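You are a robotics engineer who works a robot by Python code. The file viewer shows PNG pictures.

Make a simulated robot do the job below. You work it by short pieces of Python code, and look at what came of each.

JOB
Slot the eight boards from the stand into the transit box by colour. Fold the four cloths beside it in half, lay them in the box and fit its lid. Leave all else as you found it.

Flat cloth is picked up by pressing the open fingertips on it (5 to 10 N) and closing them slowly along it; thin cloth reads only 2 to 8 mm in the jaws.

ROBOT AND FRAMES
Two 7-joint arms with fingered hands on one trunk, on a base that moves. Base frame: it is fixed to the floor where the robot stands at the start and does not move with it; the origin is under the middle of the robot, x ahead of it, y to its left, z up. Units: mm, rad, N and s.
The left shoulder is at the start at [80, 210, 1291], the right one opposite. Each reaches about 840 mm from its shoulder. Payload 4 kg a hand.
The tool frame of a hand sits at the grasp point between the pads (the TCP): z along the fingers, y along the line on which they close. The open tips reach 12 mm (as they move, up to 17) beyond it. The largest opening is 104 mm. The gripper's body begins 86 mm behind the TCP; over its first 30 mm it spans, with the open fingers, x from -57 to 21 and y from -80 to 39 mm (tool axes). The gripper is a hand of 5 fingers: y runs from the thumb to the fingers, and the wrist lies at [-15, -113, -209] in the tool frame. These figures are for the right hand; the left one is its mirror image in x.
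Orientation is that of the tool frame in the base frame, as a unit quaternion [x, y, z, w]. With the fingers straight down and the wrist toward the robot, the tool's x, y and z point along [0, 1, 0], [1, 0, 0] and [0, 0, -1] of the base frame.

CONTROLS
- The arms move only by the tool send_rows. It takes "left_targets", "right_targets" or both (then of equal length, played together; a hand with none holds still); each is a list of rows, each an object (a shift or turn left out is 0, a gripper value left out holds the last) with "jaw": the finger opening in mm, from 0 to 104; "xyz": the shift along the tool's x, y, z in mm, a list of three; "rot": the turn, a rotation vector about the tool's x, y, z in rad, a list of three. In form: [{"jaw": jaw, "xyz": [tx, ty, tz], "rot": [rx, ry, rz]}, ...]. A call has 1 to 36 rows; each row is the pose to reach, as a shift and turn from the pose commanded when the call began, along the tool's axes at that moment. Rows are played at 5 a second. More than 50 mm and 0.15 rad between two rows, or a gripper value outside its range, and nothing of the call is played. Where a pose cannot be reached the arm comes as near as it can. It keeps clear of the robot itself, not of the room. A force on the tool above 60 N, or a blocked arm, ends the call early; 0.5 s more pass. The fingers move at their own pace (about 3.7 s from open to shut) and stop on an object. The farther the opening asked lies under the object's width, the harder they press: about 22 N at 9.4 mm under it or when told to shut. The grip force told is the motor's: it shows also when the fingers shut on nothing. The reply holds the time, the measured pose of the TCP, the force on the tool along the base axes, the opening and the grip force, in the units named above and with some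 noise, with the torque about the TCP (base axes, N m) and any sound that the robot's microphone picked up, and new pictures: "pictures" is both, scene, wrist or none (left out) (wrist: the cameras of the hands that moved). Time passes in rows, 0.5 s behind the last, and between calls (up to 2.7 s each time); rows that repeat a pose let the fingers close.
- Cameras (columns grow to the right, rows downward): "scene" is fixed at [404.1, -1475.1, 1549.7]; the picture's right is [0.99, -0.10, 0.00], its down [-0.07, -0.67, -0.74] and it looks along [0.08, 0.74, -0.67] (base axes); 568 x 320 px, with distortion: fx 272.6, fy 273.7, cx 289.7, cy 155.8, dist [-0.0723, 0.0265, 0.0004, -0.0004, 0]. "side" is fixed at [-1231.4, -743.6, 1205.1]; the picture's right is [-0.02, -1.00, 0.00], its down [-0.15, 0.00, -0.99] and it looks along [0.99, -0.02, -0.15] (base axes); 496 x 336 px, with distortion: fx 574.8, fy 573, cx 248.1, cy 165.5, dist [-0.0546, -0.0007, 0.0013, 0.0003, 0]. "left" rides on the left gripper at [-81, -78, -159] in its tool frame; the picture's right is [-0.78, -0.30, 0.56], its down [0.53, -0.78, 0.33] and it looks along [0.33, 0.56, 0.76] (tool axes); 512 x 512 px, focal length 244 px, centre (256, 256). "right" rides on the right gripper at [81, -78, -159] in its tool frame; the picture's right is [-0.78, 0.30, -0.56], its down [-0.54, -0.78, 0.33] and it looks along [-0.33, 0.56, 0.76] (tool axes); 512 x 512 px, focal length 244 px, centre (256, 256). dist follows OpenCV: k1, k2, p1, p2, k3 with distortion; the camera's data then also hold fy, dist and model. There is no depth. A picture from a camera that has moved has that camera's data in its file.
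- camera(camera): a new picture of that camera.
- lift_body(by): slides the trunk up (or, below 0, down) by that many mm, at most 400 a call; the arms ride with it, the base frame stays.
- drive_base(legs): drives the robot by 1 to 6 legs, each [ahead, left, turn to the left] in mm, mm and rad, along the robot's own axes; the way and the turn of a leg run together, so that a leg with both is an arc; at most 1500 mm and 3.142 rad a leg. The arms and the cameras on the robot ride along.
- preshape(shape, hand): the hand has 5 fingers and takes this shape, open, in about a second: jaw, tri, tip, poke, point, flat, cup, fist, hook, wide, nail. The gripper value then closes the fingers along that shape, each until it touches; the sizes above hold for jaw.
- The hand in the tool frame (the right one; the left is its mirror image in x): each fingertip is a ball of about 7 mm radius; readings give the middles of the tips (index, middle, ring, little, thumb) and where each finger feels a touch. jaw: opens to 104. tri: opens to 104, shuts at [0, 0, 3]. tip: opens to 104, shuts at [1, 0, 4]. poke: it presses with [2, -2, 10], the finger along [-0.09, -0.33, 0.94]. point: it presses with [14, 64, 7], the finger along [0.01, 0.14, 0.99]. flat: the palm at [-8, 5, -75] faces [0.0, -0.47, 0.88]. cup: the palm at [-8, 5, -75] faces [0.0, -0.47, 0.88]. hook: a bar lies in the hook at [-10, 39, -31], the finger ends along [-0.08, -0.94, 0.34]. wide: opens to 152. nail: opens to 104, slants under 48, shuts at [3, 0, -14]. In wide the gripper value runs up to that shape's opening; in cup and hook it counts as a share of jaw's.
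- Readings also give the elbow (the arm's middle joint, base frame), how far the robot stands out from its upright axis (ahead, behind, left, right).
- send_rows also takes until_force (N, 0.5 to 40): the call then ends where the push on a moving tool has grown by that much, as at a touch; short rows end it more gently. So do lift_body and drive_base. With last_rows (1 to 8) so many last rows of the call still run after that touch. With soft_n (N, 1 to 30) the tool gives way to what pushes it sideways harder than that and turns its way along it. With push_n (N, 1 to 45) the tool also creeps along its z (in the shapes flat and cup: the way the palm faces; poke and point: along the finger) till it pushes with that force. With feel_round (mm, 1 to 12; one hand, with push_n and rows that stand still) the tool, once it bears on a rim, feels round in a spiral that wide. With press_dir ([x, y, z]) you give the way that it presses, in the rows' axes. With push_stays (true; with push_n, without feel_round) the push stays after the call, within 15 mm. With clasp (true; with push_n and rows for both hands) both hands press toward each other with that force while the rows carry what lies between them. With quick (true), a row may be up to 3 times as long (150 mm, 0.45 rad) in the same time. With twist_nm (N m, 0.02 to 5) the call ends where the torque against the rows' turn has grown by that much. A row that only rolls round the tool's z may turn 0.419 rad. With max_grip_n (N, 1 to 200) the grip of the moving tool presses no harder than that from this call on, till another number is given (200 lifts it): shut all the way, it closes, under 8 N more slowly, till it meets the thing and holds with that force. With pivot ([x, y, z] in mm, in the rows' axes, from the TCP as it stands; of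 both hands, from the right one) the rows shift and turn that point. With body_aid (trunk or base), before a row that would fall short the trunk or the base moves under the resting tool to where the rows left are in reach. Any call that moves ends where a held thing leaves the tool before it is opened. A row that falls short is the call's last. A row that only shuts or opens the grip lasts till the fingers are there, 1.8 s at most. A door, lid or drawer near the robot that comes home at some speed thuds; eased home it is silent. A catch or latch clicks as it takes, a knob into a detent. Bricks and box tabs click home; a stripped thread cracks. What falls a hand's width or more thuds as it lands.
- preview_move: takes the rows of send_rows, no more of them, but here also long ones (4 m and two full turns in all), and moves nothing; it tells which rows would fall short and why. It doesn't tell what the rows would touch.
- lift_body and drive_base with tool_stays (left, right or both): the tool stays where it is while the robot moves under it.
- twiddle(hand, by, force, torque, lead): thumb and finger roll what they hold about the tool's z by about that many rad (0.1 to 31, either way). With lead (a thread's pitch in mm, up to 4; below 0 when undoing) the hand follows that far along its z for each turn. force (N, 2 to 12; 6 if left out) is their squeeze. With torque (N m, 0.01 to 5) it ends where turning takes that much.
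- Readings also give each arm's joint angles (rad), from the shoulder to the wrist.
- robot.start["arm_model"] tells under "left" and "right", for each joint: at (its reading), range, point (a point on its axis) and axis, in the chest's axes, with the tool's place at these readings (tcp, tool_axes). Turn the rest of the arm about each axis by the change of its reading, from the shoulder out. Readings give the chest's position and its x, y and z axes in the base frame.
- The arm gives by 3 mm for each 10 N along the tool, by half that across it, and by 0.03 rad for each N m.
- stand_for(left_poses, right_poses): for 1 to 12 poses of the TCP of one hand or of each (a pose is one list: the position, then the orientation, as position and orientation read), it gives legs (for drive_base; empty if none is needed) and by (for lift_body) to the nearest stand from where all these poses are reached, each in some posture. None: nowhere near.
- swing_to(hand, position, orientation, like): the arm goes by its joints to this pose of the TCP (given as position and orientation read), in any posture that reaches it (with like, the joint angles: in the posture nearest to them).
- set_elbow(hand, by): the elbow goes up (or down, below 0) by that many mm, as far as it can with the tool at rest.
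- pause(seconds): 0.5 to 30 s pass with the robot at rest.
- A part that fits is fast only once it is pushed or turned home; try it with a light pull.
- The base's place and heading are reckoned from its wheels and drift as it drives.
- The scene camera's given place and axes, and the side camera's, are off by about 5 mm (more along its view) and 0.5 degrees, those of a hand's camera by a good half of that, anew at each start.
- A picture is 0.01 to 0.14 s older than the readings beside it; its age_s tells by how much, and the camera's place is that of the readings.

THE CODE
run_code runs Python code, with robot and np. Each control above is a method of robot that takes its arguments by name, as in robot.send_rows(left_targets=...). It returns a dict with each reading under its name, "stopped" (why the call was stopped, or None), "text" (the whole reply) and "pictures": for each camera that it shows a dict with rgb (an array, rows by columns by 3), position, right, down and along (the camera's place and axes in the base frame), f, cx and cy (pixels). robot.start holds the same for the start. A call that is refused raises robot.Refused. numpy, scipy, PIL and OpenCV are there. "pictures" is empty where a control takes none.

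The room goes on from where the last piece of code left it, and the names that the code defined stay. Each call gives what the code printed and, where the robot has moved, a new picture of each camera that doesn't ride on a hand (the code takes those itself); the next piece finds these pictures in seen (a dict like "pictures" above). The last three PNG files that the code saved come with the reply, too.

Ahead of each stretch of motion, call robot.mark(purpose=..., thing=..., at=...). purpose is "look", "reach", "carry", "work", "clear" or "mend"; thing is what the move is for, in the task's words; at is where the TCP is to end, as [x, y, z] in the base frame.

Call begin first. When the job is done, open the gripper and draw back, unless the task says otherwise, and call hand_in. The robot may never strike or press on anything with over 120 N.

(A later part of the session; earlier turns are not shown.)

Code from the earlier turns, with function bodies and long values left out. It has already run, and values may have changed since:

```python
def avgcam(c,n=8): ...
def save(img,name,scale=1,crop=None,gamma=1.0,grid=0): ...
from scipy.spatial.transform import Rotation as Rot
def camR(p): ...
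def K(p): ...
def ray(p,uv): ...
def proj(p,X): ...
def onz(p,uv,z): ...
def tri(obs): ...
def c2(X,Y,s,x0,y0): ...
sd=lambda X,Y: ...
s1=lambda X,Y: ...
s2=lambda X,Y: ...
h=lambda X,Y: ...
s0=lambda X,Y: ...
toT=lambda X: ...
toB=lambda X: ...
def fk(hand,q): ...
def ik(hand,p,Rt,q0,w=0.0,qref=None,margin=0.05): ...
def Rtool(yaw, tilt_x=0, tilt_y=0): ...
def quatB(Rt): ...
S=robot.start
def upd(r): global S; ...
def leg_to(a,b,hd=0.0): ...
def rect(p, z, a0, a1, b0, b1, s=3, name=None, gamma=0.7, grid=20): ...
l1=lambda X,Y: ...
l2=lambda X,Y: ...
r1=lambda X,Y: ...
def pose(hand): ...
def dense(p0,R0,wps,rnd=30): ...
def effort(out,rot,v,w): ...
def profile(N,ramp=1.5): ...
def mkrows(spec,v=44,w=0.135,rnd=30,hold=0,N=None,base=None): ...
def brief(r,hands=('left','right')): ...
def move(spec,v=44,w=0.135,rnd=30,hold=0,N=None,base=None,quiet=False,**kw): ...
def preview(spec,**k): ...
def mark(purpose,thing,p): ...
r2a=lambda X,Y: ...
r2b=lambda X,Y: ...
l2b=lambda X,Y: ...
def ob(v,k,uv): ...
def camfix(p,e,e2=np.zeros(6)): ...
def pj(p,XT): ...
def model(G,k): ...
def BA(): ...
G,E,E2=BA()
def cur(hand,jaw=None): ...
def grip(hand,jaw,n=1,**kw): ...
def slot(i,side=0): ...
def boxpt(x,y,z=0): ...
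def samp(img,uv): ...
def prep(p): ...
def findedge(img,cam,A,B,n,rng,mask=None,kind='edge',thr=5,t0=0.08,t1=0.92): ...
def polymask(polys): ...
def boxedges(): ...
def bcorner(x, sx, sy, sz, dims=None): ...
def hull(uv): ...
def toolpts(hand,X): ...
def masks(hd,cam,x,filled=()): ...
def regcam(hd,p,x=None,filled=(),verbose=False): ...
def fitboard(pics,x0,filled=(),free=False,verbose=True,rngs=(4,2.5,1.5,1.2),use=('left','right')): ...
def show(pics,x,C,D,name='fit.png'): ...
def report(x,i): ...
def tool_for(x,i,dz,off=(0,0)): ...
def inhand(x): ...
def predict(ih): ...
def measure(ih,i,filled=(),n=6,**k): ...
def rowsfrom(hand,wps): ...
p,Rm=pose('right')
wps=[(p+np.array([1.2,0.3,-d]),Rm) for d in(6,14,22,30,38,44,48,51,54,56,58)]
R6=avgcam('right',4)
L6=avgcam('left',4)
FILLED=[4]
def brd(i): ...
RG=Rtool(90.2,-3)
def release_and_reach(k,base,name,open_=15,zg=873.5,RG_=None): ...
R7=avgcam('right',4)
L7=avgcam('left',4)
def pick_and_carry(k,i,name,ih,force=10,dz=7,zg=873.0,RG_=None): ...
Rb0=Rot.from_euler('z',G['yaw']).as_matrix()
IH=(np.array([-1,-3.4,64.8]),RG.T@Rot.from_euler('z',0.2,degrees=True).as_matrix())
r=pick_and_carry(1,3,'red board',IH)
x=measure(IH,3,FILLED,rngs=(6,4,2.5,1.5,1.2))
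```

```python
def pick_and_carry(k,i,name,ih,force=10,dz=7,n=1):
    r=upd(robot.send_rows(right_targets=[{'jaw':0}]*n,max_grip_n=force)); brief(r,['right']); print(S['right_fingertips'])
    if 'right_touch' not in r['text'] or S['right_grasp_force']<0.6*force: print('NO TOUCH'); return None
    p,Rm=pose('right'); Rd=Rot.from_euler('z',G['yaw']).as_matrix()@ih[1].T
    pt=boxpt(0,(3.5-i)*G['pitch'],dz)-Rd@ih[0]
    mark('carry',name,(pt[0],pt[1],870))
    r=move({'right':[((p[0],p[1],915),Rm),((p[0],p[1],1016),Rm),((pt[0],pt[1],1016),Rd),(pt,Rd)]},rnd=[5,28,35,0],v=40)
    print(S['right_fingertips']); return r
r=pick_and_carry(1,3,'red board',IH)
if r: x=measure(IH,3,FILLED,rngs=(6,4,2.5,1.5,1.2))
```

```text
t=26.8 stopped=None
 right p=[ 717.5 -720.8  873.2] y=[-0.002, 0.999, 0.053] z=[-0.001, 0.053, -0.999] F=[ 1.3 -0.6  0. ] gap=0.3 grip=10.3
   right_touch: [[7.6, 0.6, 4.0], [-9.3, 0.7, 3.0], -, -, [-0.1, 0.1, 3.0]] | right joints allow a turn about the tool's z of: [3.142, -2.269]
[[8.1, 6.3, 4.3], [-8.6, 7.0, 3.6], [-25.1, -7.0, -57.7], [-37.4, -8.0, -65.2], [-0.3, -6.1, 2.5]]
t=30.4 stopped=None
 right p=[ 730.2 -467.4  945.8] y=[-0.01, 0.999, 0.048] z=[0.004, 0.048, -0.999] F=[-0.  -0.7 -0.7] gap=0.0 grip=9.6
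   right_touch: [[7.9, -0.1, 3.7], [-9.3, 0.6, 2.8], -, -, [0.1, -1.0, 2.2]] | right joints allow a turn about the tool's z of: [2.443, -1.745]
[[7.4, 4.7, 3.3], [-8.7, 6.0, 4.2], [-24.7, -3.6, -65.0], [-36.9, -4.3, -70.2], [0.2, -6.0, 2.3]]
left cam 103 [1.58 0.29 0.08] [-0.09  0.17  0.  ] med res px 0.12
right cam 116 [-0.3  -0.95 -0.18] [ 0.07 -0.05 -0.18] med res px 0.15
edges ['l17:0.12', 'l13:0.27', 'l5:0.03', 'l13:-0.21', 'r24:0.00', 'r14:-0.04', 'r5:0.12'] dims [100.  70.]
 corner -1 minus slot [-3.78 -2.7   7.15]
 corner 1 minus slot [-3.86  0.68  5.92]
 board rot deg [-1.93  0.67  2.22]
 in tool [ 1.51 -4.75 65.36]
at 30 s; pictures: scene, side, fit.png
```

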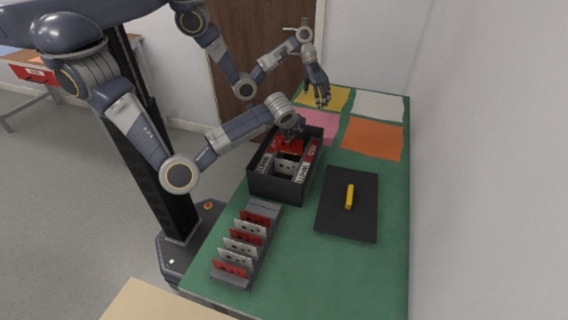

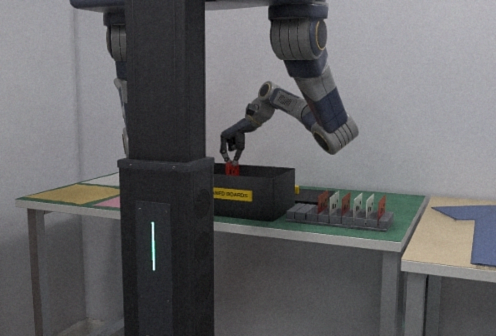

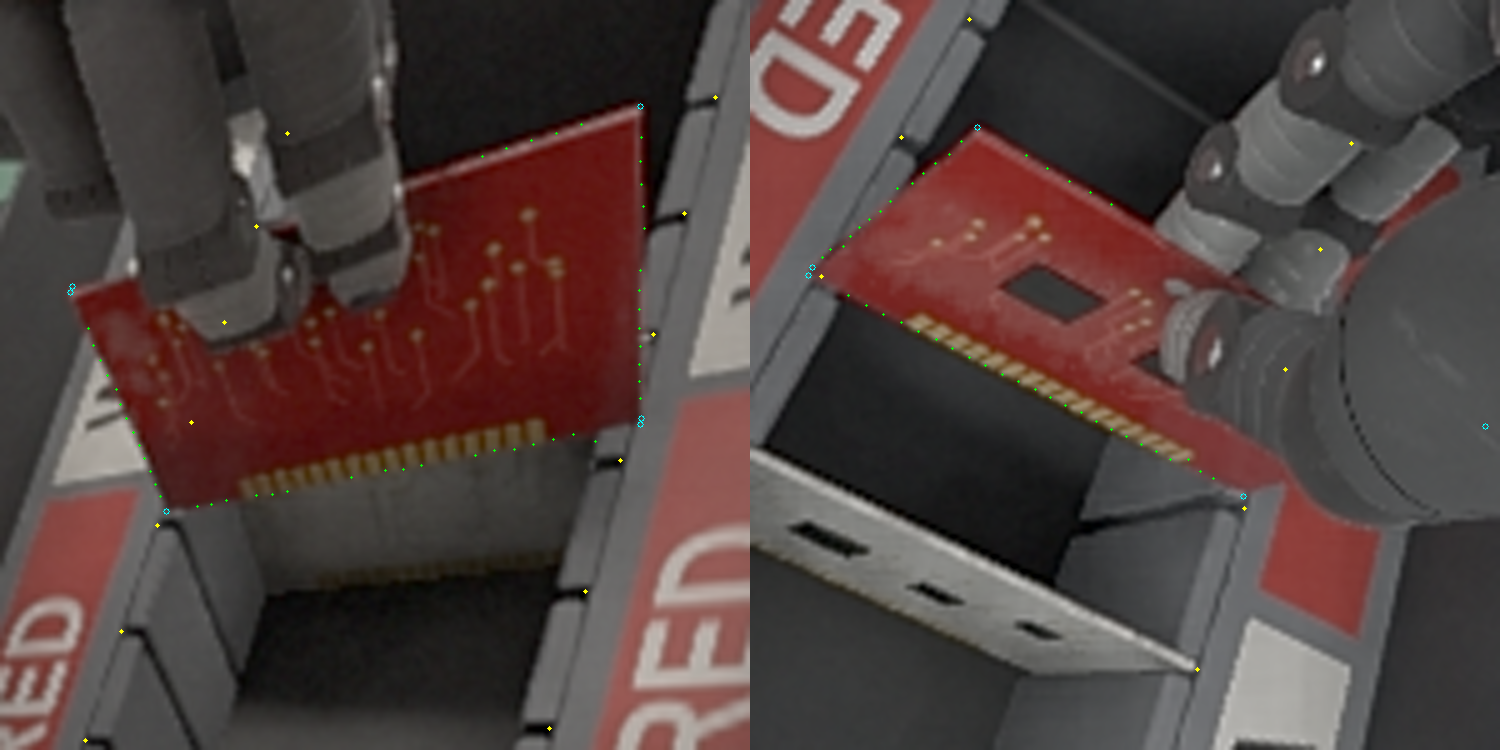

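```python
def align(x,i,dz=2,N=None):
    ih=inhand(x); pt,Rt=tool_for(x,i,dz)
    r=move({'right':[(pt,Rt)]},v=6,w=0.04,N=N); print(' wanted',pt,Rt[:,1].round(3).tolist(),Rt[:,2].round(3).tolist(),S['right_fingertips'])
    return measure(ih,i,FILLED)
x=align(x,3)
```

```text
t=31.3 stopped=None
 right p=[ 733.5 -468.8  941.4] y=[0.027, 0.996, 0.083] z=[0.014, 0.082, -0.997] F=[-0.2  0.2  0.2] gap=0.0 grip=10.5
   right_touch: [[7.5, 0.3, 2.8], [-9.0, 1.1, 3.4], -, -, [0.2, -1.6, 3.0]] | right joints allow a turn about the tool's z of: [3.84, -1.92]
 wanted [ 733.32 -468.63  941.29] [0.023, 0.996, 0.082] [0.018, 0.081, -0.997] [[7.4, 4.7, 3.3], [-8.7, 6.0, 4.2], [-24.7, -3.6, -65.0], [-36.9, -4.3, -70.2], [0.2, -6.0, 2.3]]
left cam 103 [1.72 0.28 0.15] [-0.1   0.18  0.  ] med res px 0.12
right cam 111 [-0.06 -0.78 -0.24] [ 0.04 -0.04 -0.19] med res px 0.18
edges ['l20:0.08', 'l14:0.01', 'l5:0.02', 'l13:-0.20', 'r24:0.01', 'r14:-0.10', 'r6:0.10'] dims [100.  70.]
 corner -1 minus slot [-0.32 -0.33  2.35]
 corner 1 minus slot [-0.32 -0.4   1.82]
 board rot deg [-0.18  0.31  0.23]
 in tool [ 1.76 -5.04 65.36]
at 31 s; pictures: scene, side, fit.png
```

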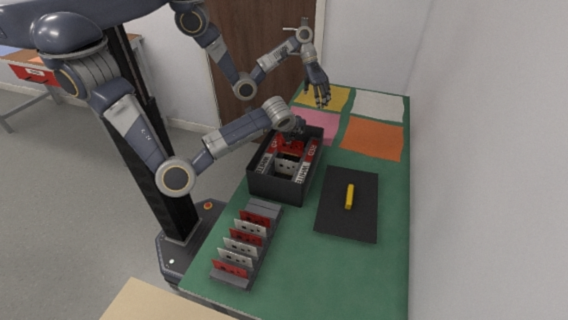

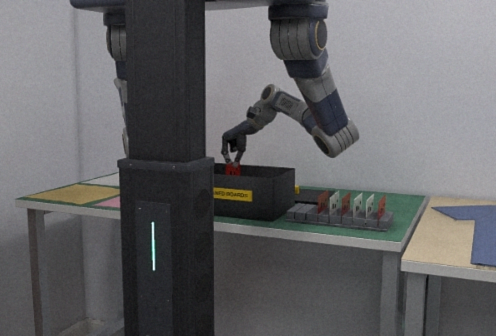

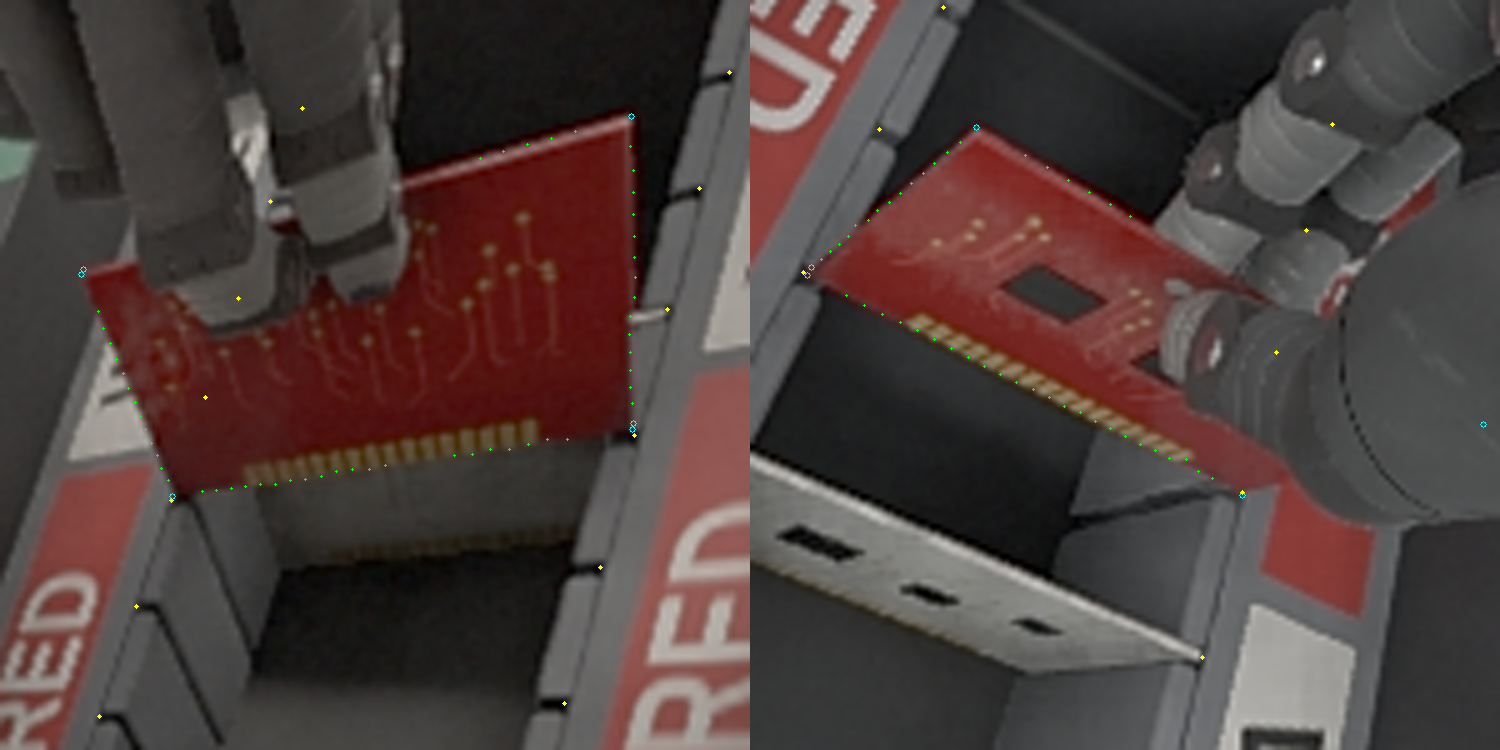

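```python
def insert(x,i,depth=70,rot=False,off=(0,0)):
    p,Rm=pose('right'); dzs=[1,-1,-4]+list(np.arange(-9,-depth+2,-5.0))+[-depth]
    if rot: wps=[tool_for(x,i,dz,off) for dz in dzs]
    else: wps=[(p+boxpt(off[0],(3.5-i)*G['pitch']+off[1],dz)-x[:3],Rm) for dz in dzs]
    ih=inhand(x)
    r=upd(robot.send_rows(right_targets=rowsfrom('right',wps),until_force=5)); brief(r,['right']); print(S['right_fingertips'])
    print('predicted bottom dz',predict(ih)[2]-G['zt'])
    Rr=avgcam('right',3);Ll=avgcam('left',3)
    save(Rr['rgb'],'right.png',4,(140,200,340,380),0.6,20); save(Ll['rgb'],'left.png',3.5,(255,0,512,230),0.6,10)
    return r
r=insert(x,3)
```

```text
t=34.9 stopped=None
 right p=[ 734.  -468.3  869.1] y=[0.027, 0.996, 0.081] z=[0.017, 0.081, -0.997] F=[ 0.6 -0.5  1. ] gap=0.0 grip=10.4
   right_touch: [[8.3, -0.6, 3.0], [-9.3, 1.3, 3.6], -, -, [-0.6, -1.0, 2.3]] | right joints allow a turn about the tool's z of: [3.316, -1.396]
[[7.4, 4.7, 3.3], [-9.2, 5.7, 2.6], [-24.7, -3.6, -65.0], [-36.9, -4.3, -70.2], [-0.7, -7.0, 3.2]]
predicted bottom dz -70.2186168415949
at 35 s; pictures: scene, side, right.png, left.png
```

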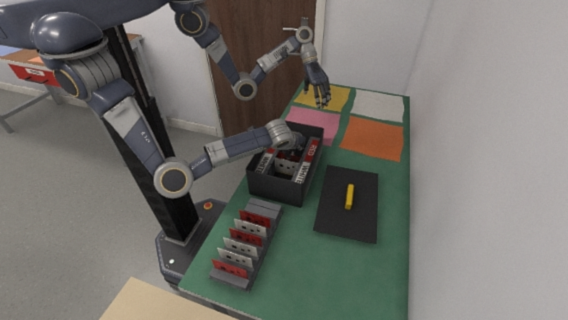

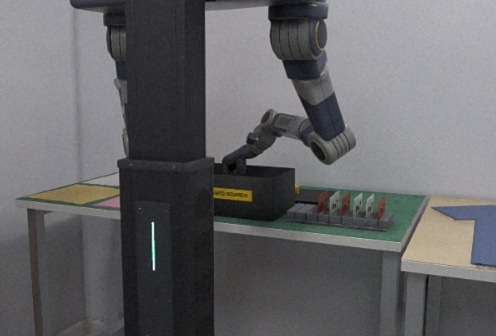

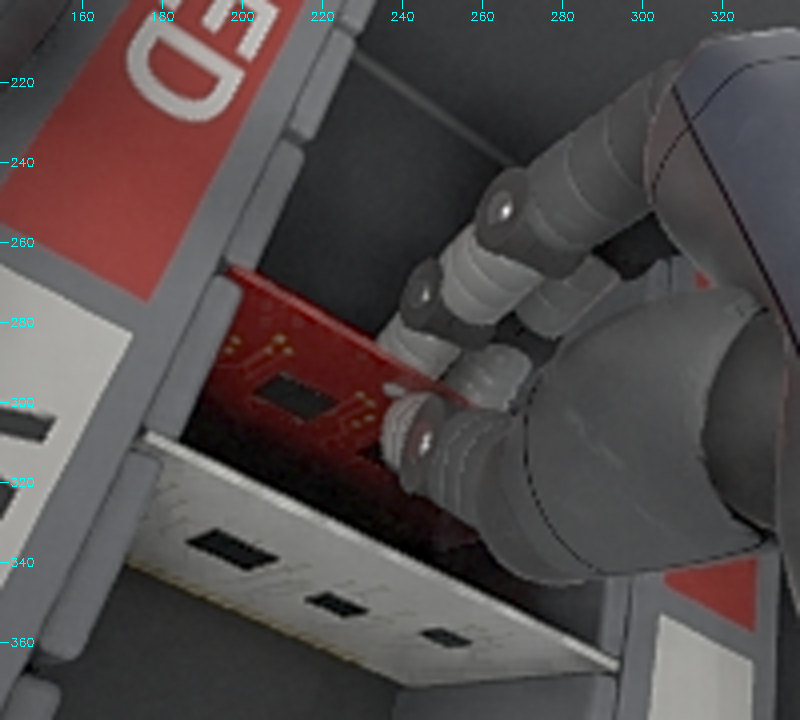

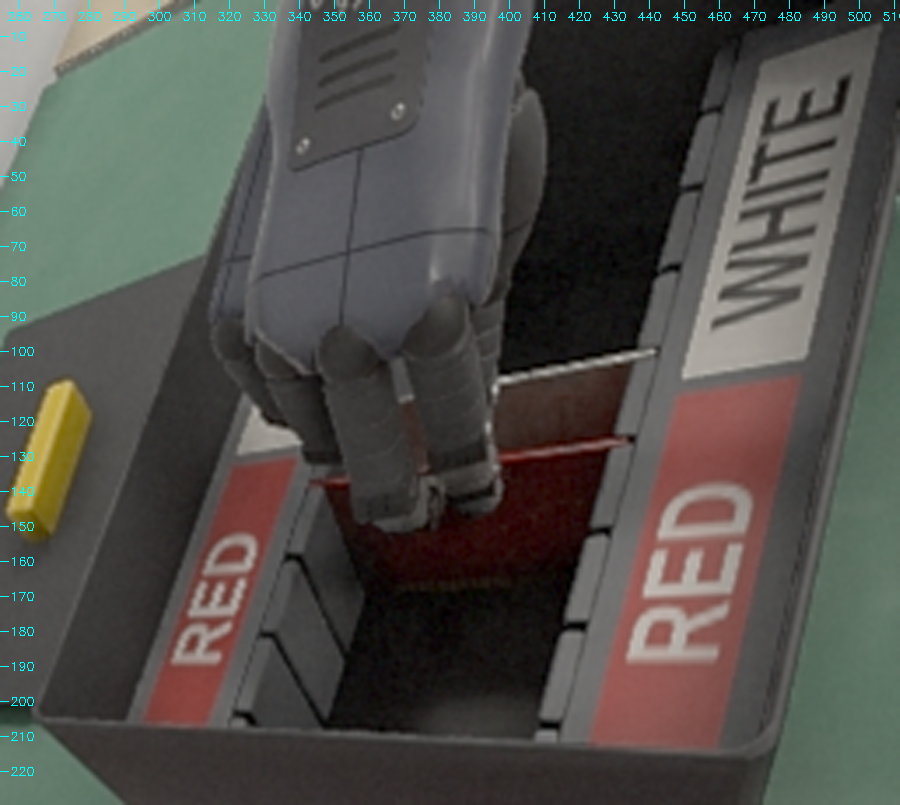

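```python
FILLED=[4,3]
RG=Rtool(89.0,-4.5)
IH=(np.array([0.8,-4.8,65.2]),Rtool(88.7,-4.7).T@Rb0)
def release_and_reach(k,name,open_=14,zg=873.2,RG_=None):
    RG_=RG if RG_ is None else RG_
    p,Rm=pose('right'); t=brd(k)
    mark('clear','board in its slot',(p[0],p[1],962))
    r=upd(robot.send_rows(right_targets=[{'jaw':open_}]))
    p,Rm=pose('right')
    wp=[((p[0],p[1],max(p[2]+30,968)),Rm,open_),((t[0],t[1]-3,968),RG_,15),((t[0],t[1]-0.5,zg+14),RG_,15),((t[0],t[1],zg),RG_,15)]
    mark('reach',name,(t[0],t[1],zg))
    r=move({'right':wp},v=42,rnd=[30,35,0,0]); 
    print('grasp error',pose('right')[0]-[t[0],t[1],zg]); return r
def cycle(k,i,name,ih=None,**kw):
    ih=IH if ih is None else ih
    r=release_and_reach(k,name,**kw)
    if r['stopped'] or np.linalg.norm(S['right_contact_force'])>6: return None
    r=pick_and_carry(k,i,name,ih,n=2)
    if not r or r['stopped']: return None
    return measure(ih,i,FILLED,rngs=(6,4,2.5,1.5,1.2))
x=cycle(2,2,'red board')
```

```text
t=39.9 stopped=None
 right p=[ 718.8 -754.7  872.7] y=[0.017, 0.997, 0.08] z=[0.004, 0.08, -0.997] F=[ 0.7 -0.3 -1.2] gap=15.6 grip=0.0
   right joints allow a turn about the tool's z of: [2.967, -2.094]
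grasp error [ 1.39 -0.69 -0.5 ]
t=41.6 stopped=None
 right p=[ 718.7 -754.5  872.6] y=[0.017, 0.997, 0.08] z=[0.004, 0.08, -0.997] F=[ 0.2 -0.5 -1.3] gap=0.0 grip=10.0
   right_touch: [[7.8, 0.2, 3.4], [-10.2, 0.4, 2.8], -, -, [-0.2, -1.5, 2.5]] | right joints allow a turn about the tool's z of: [2.967, -2.094]
[[7.8, 5.5, 3.7], [-10.1, 4.7, 3.4], [-24.8, -6.6, -61.4], [-35.5, -8.0, -66.9], [-0.5, -7.6, 2.9]]
t=45.6 stopped=None
 right p=[ 732.4 -435.3  946.4] y=[0.023, 0.996, 0.083] z=[-0.004, 0.083, -0.997] F=[ 0.   1.9 -0.5] gap=0.0 grip=10.0
   right_touch: [[8.3, -0.2, 3.5], [-10.0, 0.0, 3.4], -, -, [-1.2, -1.5, 3.0]] | right joints allow a turn about the tool's z of: [3.316, -1.396]
[[7.8, 5.5, 3.7], [-10.1, 4.7, 3.4], [-25.5, -4.0, -64.7], [-37.2, -6.0, -70.9], [-1.4, -7.1, 2.1]]
left cam 85 [ 1.15  0.39 -0.07] [-0.05  0.12  0.01] med res px 0.14
right cam 103 [-0.11 -1.05 -0.17] [ 0.04 -0.03 -0.19] med res px 0.18
edges ['l24:0.10', 'l14:0.30', 'l5:-0.11', 'l10:-0.09', 'r24:0.00', 'r14:0.05', 'r6:0.10'] dims [100.  70.]
 corner -1 minus slot [-1.8   1.81  8.56]
 corner 1 minus slot [-1.87 -2.57  8.04]
 board rot deg [-0.34  0.3  -2.24]
 in tool [ 1.13 -5.38 64.13]
at 46 s; pictures: scene, side, fit.png
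```

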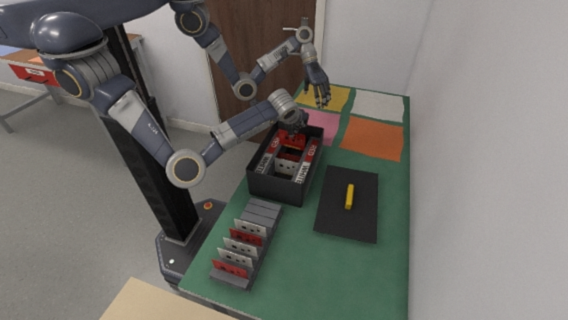

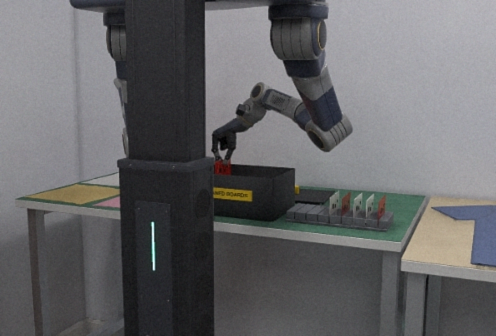

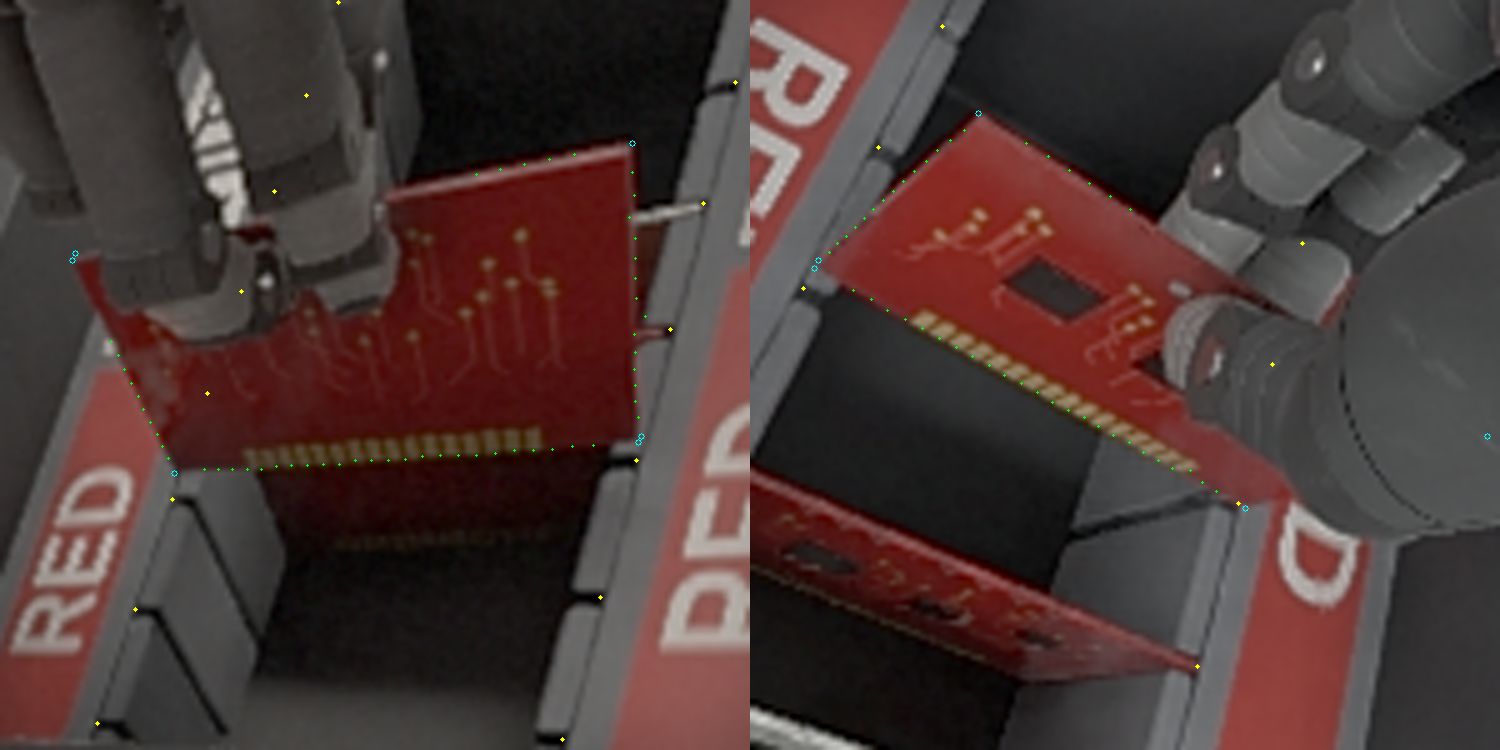

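```python
def errs(x,i):
    e=np.array([bcorner(x,sd_,0,0)-boxpt(sd_*50,(3.5-i)*G['pitch']) for sd_ in(-1,1)])
    return e,abs(e[0,1]-e[1,1])/2,abs(e[:,1].mean()),abs(e[:,0].mean())
def finish(x,i,depth=70,go=True):
    for it in range(3):
        x=align(x,i,2 if it==0 else 1.6,N=None if it==0 else 1)
        e,yw,db,da=errs(x,i)
        if yw<0.4 and db<0.9 and da<1.2 and abs(x[3])<0.015 and abs(x[4])<0.015: break
    else: print('not aligned'); return x,None
    return x,(insert(x,i,depth) if go else None)
x,r=finish(x,2)
```

```text
t=46.4 stopped=None
 right p=[ 734.7 -435.   940. ] y=[-0.024, 0.996, 0.09] z=[-0.002, 0.09, -0.996] F=[-1.   0.2 -0.2] gap=0.0 grip=9.6
   right_touch: [[8.0, -0.4, 4.0], [-10.1, 0.3, 3.1], -, -, [-0.4, -2.0, 2.8]] | right joints allow a turn about the tool's z of: [3.316, -1.222]
 wanted [ 733.89 -435.29  940.1 ] [-0.021, 0.996, 0.088] [-0.003, 0.088, -0.996] [[7.8, 5.5, 3.7], [-10.1, 4.7, 3.4], [-25.5, -4.0, -64.7], [-37.2, -6.0, -70.9], [-1.4, -7.1, 2.1]]
left cam 84 [ 0.82  0.57 -0.12] [-0.04  0.07  0.03] med res px 0.16
right cam 101 [-0.18 -0.88 -0.19] [ 0.03 -0.04 -0.22] med res px 0.18
edges ['l23:0.10', 'l14:0.20', 'l5:-0.10', 'l11:-0.09', 'r24:0.00', 'r14:0.05', 'r6:0.10'] dims [100.  70.]
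 corner -1 minus slot [0.91 0.22 1.74]
 corner 1 minus slot [0.91 0.68 1.81]
 board rot deg [ 0.08 -0.04  0.53]
 in tool [ 1.15 -5.34 64.26]
t=50.0 stopped=None
 right p=[ 734.1 -435.9  867.9] y=[-0.024, 0.996, 0.091] z=[-0.004, 0.091, -0.996] F=[-0.3 -0.   0.3] gap=0.0 grip=10.5
   right_touch: [[8.0, -0.4, 2.5], [-10.0, 0.3, 3.1], -, -, [-1.4, -1.7, 2.1]] | right joints allow a turn about the tool's z of: [2.967, -1.047]
[[7.8, 5.5, 3.7], [-10.1, 4.7, 3.4], [-25.5, -4.0, -64.7], [-37.2, -6.0, -70.9], [-1.4, -7.1, 2.1]]
predicted bottom dz -70.32058776972474
at 50 s; pictures: scene, side, fit.png, right.png, left.png
```

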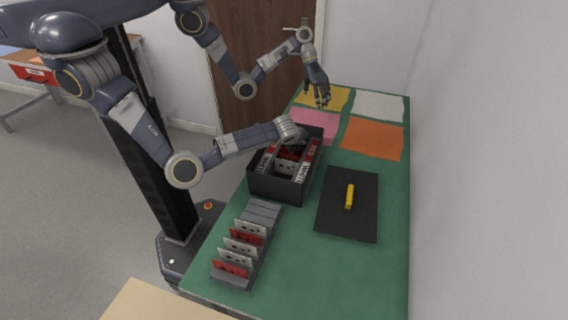

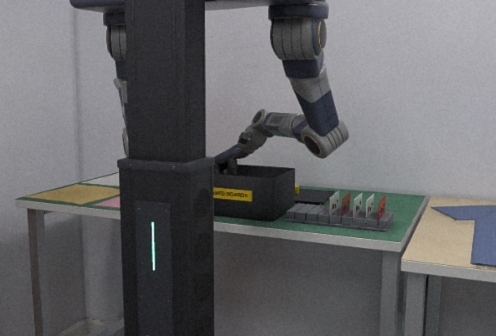

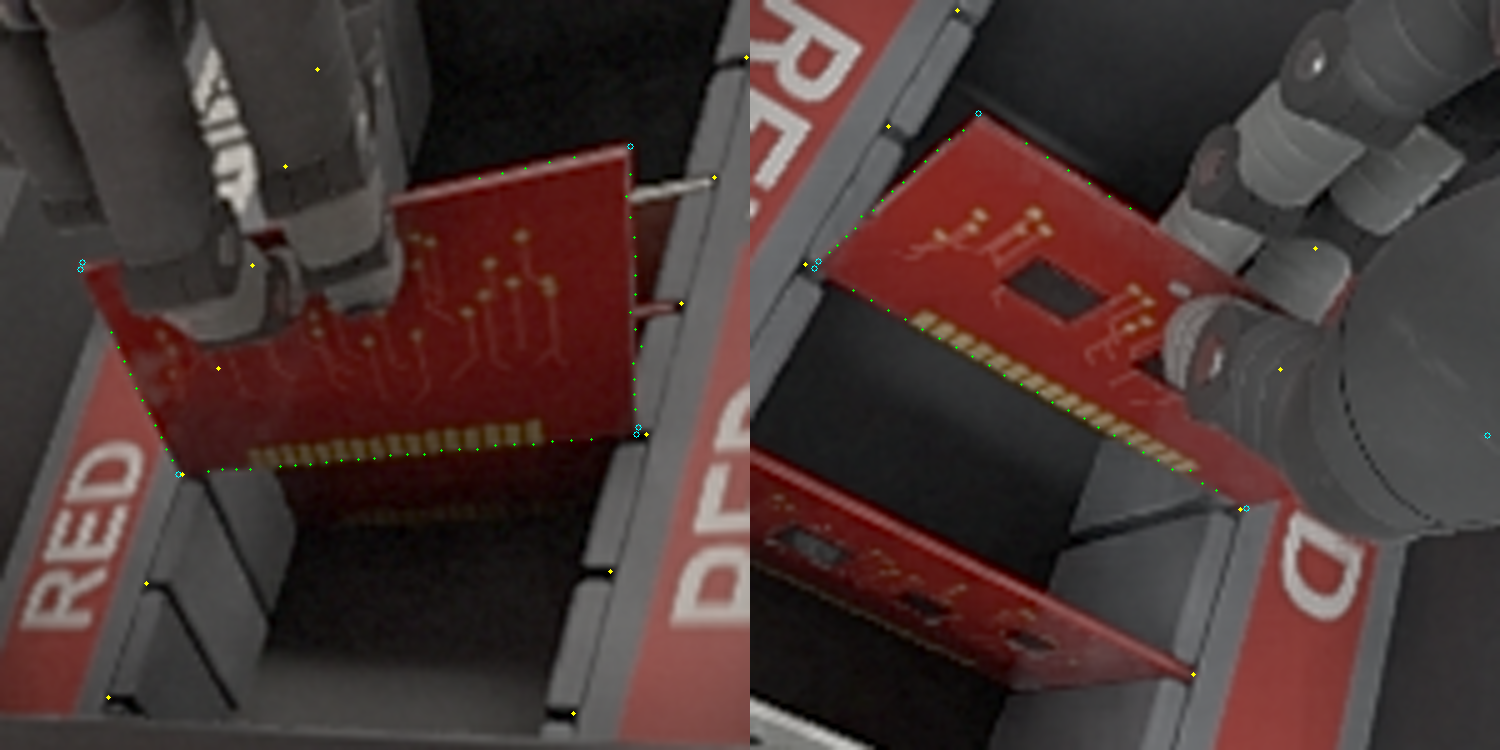

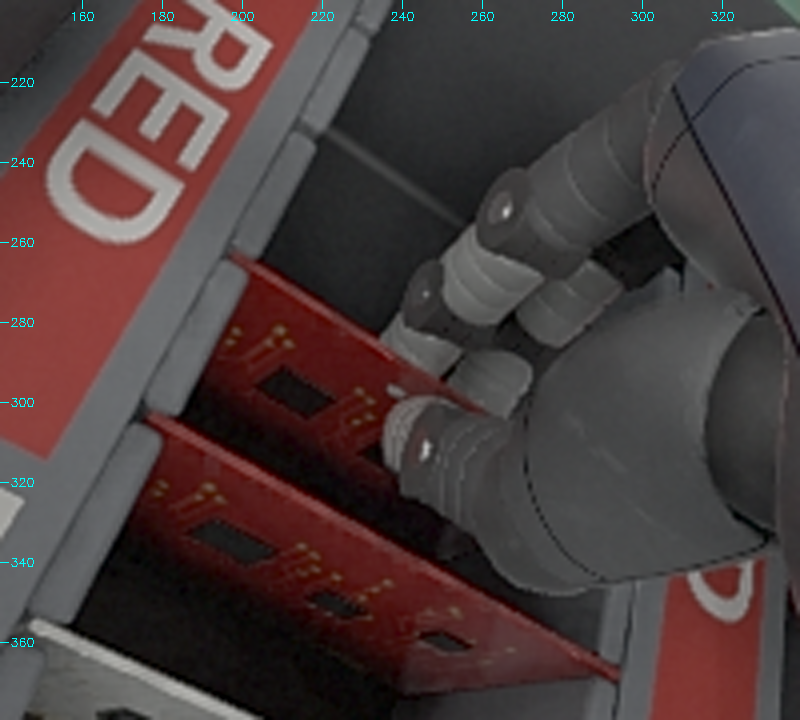

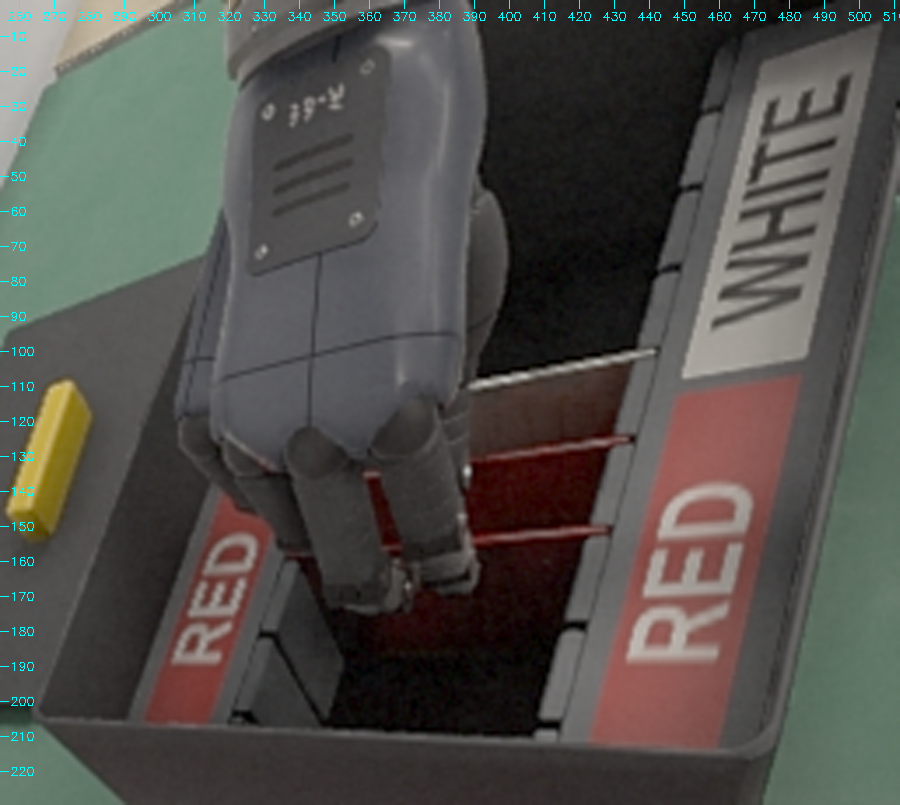

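```python
FILLED=[4,3,2]
RG=Rtool(90.0,-4.5)
IH=(np.array([0.8,-5.0,64.8]),Rtool(90,-4.8).T@Rb0)
x=cycle(3,7,'white board')
SDx=avgcam('side',8); save(SDx['rgb'],'side.png',9,(220,100,330,200),0.6,10)
```

```text
t=55.5 stopped=None
 right p=[ 717.2 -786.5  874.6] y=[0.002, 0.997, 0.071] z=[0.006, 0.071, -0.997] F=[ 0.5 -0.1  0.1] gap=17.7 grip=0.0
   right joints allow a turn about the tool's z of: [2.967, -2.094]
grasp error [-0.47  0.47  1.4 ]
t=57.4 stopped=None
 right p=[ 716.9 -786.6  874.4] y=[0.002, 0.997, 0.071] z=[0.006, 0.071, -0.997] F=[ 0.7  0.2 -0.1] gap=0.0 grip=9.9
   right_touch: [[9.1, -0.5, 2.3], [-7.8, -0.6, 3.0], -, -, [1.2, -3.0, 2.5]] | right joints allow a turn about the tool's z of: [2.967, -2.094]
[[9.1, 4.0, 3.4], [-7.6, 4.1, 3.0], [-25.1, -7.2, -61.1], [-35.9, -8.3, -67.2], [0.3, -8.0, 2.2]]
t=60.8 stopped=None
 right p=[ 734.  -601.5  946.6] y=[0.001, 0.996, 0.087] z=[-0.002, 0.087, -0.996] F=[ 1.  -0.1 -0.5] gap=0.0 grip=9.8
   right_touch: [[9.2, 0.7, 3.9], [-7.8, -1.1, 2.7], -, -, [-0.1, -1.5, 3.2]] | right joints allow a turn about the tool's z of: [2.443, -2.443]
[[9.3, 4.6, 4.8], [-8.4, 3.8, 2.2], [-25.5, -4.2, -66.6], [-37.3, -5.3, -70.9], [0.3, -8.0, 2.2]]
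left cam 133 [ 1.65  0.73 -0.17] [-0.12  0.21  0.03] med res px 0.10
right cam 87 [-0.65 -0.37  0.06] [ 0.03 -0.05 -0.17] med res px 0.13
edges ['l24:0.00', 'l5:-0.30', 'l13:0.20', 'r24:0.01', 'r14:0.06', 'r6:-0.04'] dims [100.  70.]
 corner -1 minus slot [ 2.79 -0.19  3.71]
 corner 1 minus slot [ 2.63 -5.39  6.85]
 board rot deg [-0.8  -1.78 -2.72]
 in tool [-2.34 -7.31 67.19]
at 61 s; pictures: scene, side, fit.png, side.png
```

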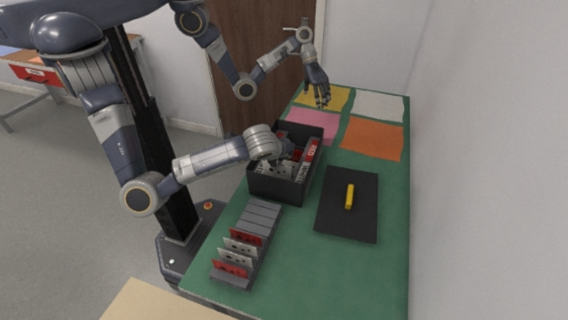

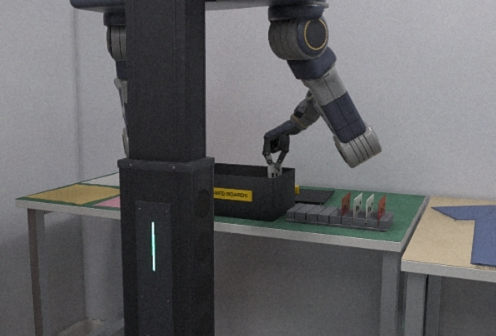

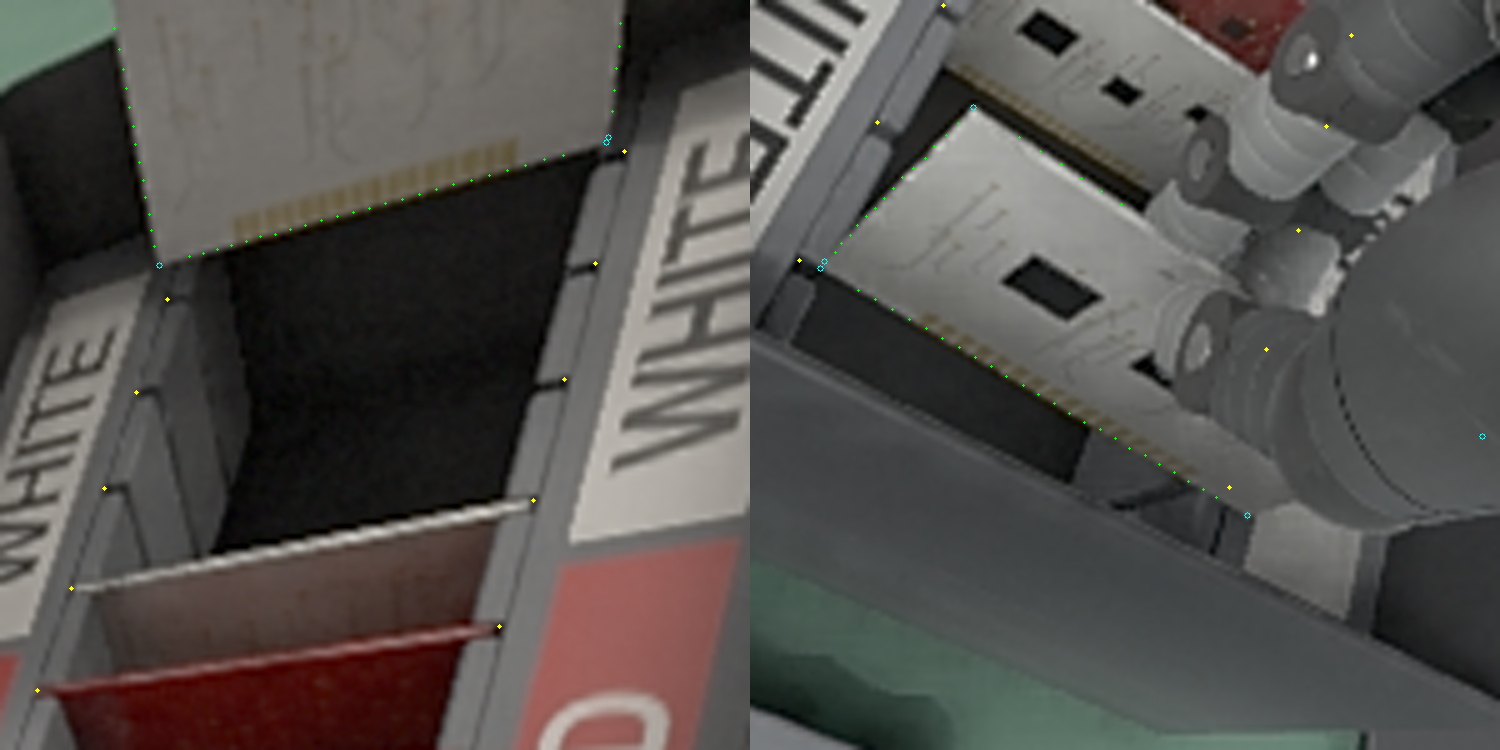

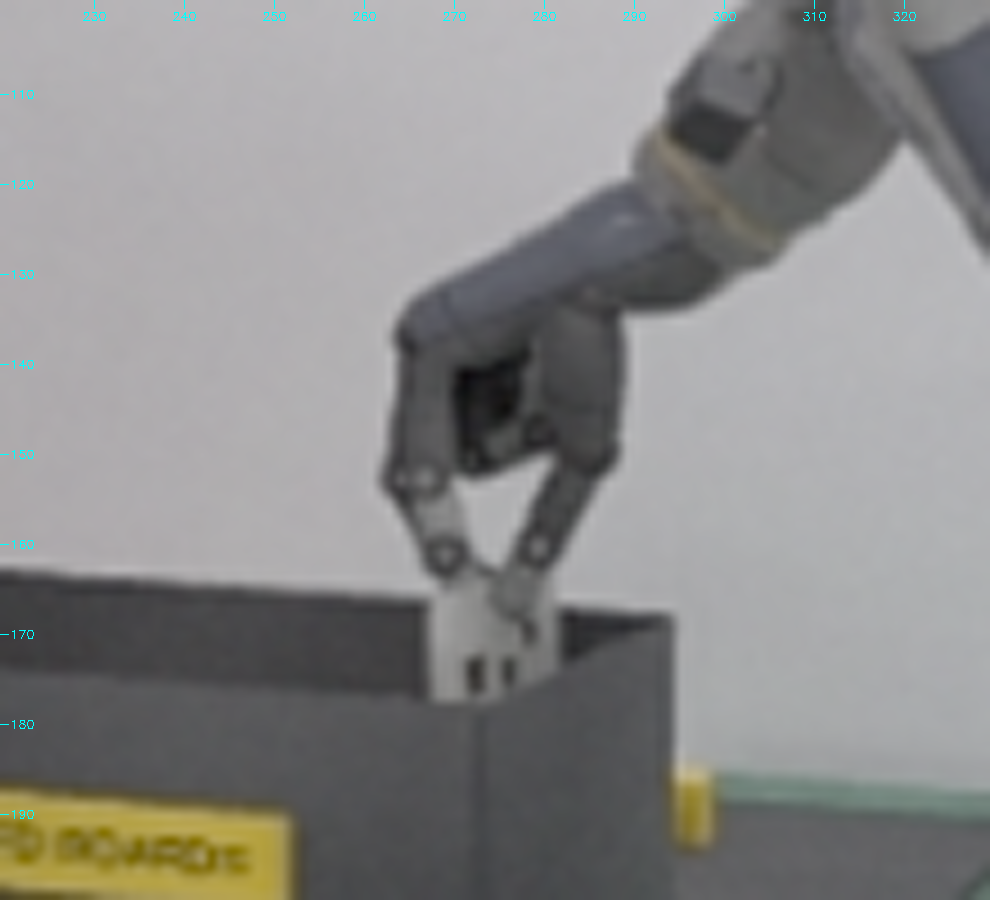

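```python
x,r=finish(x,7,go=False); print(errs(x,7))
```

```text
t=61.6 stopped=None
 right p=[ 733.1 -599.4  943.9] y=[-0.05, 0.994, 0.102] z=[-0.038, 0.1, -0.994] F=[ 0.1  0.3 -1.1] gap=0.0 grip=9.8
   right_touch: [[9.2, -0.3, 4.0], [-7.3, -1.4, 3.3], -, -, [-0.1, -1.3, 2.9]] | right joints allow a turn about the tool's z of: [2.443, -2.269]
 wanted [ 733.34 -599.67  943.37] [-0.048, 0.994, 0.102] [-0.038, 0.1, -0.994] [[9.3, 4.6, 4.8], [-8.4, 3.8, 2.2], [-25.5, -4.2, -66.6], [-37.3, -5.3, -70.9], [0.3, -8.0, 2.2]]
left cam 133 [ 1.77  0.7  -0.16] [-0.12  0.23  0.02] med res px 0.10
right cam 78 [-0.44 -0.13 -0.05] [ 0.02 -0.03 -0.19] med res px 0.17
edges ['l24:-0.00', 'l5:-0.50', 'l14:0.20', 'r24:0.00', 'r14:0.04', 'r6:-0.01'] dims [100.  70.]
 corner -1 minus slot [-0.01 -0.06  2.51]
 corner 1 minus slot [-0.01 -0.11  2.48]
 board rot deg [-0.2   0.02  0.24]
 in tool [-2.59 -7.7  67.18]
(array([[-0.01, -0.06,  2.51],
       [-0.01, -0.11,  2.48]]), np.float64(0.02323212851479184), np.float64(0.08529799660971094), np.float64(0.013639793055858718))
at 62 s; pictures: scene, side, fit.png
```

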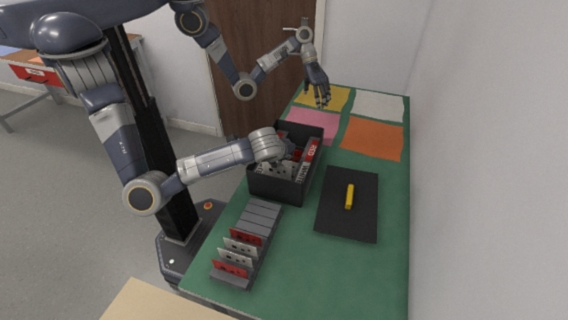

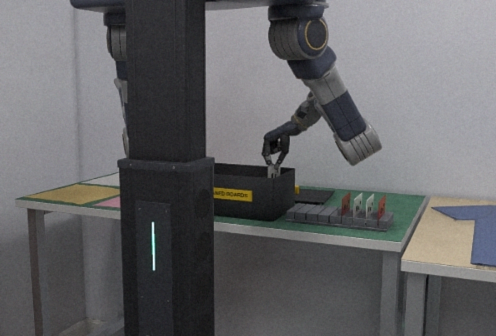

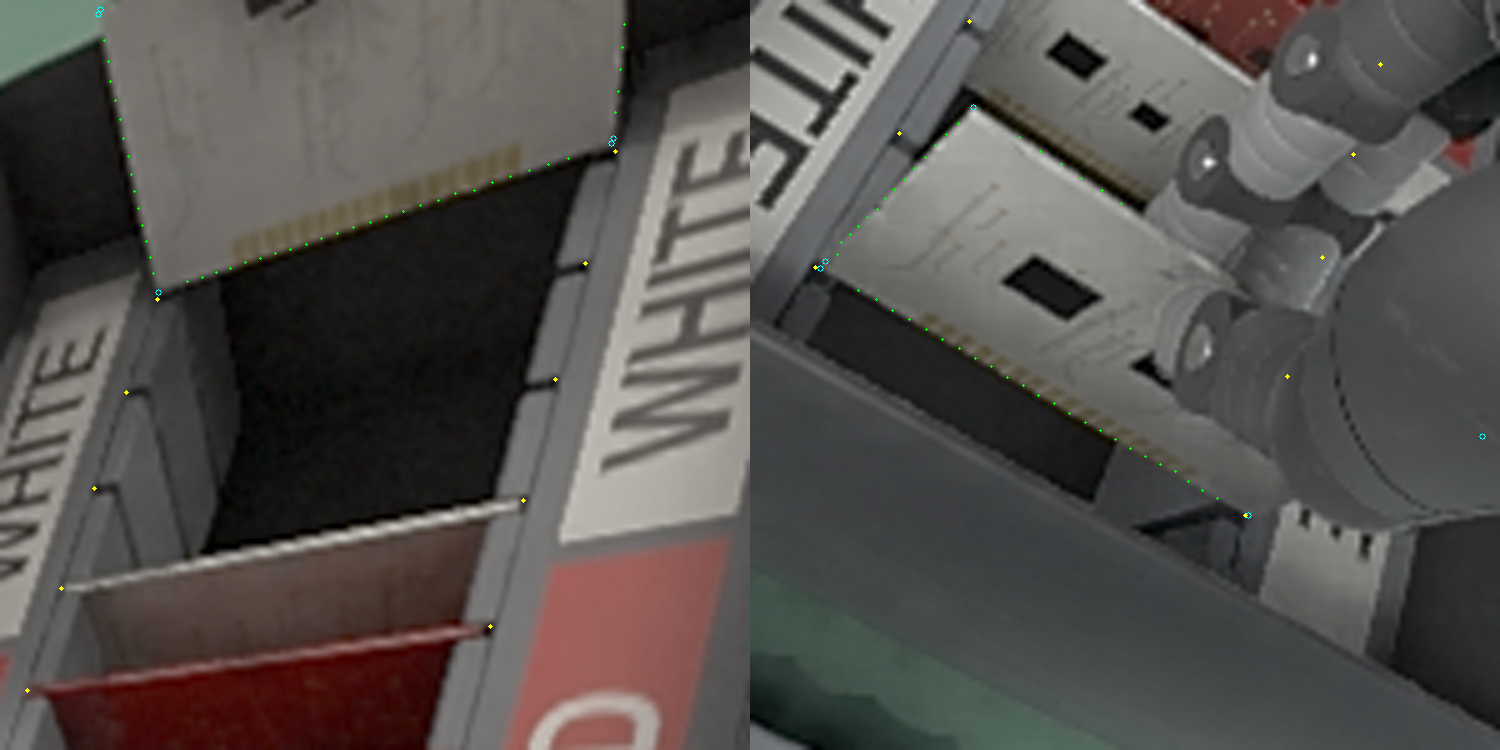

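```python
def insert_lean(x,i,depth,lean,d0,d1):
    p,Rm=pose('right'); tips=np.array(S['right_fingertips']); c=(tips[4]+(tips[0]+tips[1])/2)/2
    dzs=[1,-1,-4]+list(np.arange(-8,-depth+1.5,-4.0))+[-depth]; wps=[]
    for dz in dzs:
        pc=p+Rm@c+boxpt(0,(3.5-i)*G['pitch'],dz)-x[:3]
        f=np.clip((-dz-d0)/(d1-d0),0,1); Rn=Rot.from_euler('x',lean*f,degrees=True).as_matrix()@Rm
        wps.append((pc-Rn@c,Rn))
    rows=rowsfrom('right',wps); print(robot.preview_move(right_targets=rows)['text'].split('\n')[0])
    r=upd(robot.send_rows(right_targets=rows,until_force=5)); brief(r,['right']); print(S['right_fingertips'],'wanted',wps[-1][0])
    Rr=avgcam('right',3);Ll=avgcam('left',3);Sd=avgcam('side',6)
    save(Rr['rgb'],'right.png',4,(140,200,340,380),0.6,20); save(Ll['rgb'],'left.png',3.5,(255,0,512,230),0.6,10); save(Sd['rgb'],'side.png',7,(200,110,330,210),0.6,10)
    return r
r=insert_lean(x,7,48,-15,16,40)
```

```text
every row is in reach
t=64.8 stopped=None
 right p=[ 733.4 -598.2  892.6] y=[-0.05, 0.986, -0.159] z=[-0.038, -0.161, -0.986] F=[-0.7  1.1  0.1] gap=1.5 grip=10.3
   right_touch: [[8.6, 0.2, 3.6], [-9.8, -0.9, 3.6], -, -, [0.3, -1.8, 1.4]] | right joints allow a turn about the tool's z of: [2.443, -2.094]
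[[9.4, 4.7, 3.0], [-8.4, 3.8, 2.2], [-25.5, -4.2, -66.6], [-37.3, -5.3, -70.9], [0.3, -8.0, 2.2]] wanted [ 733.07 -598.55  892.88]
at 65 s; pictures: scene, side, right.png, left.png, side.png
```

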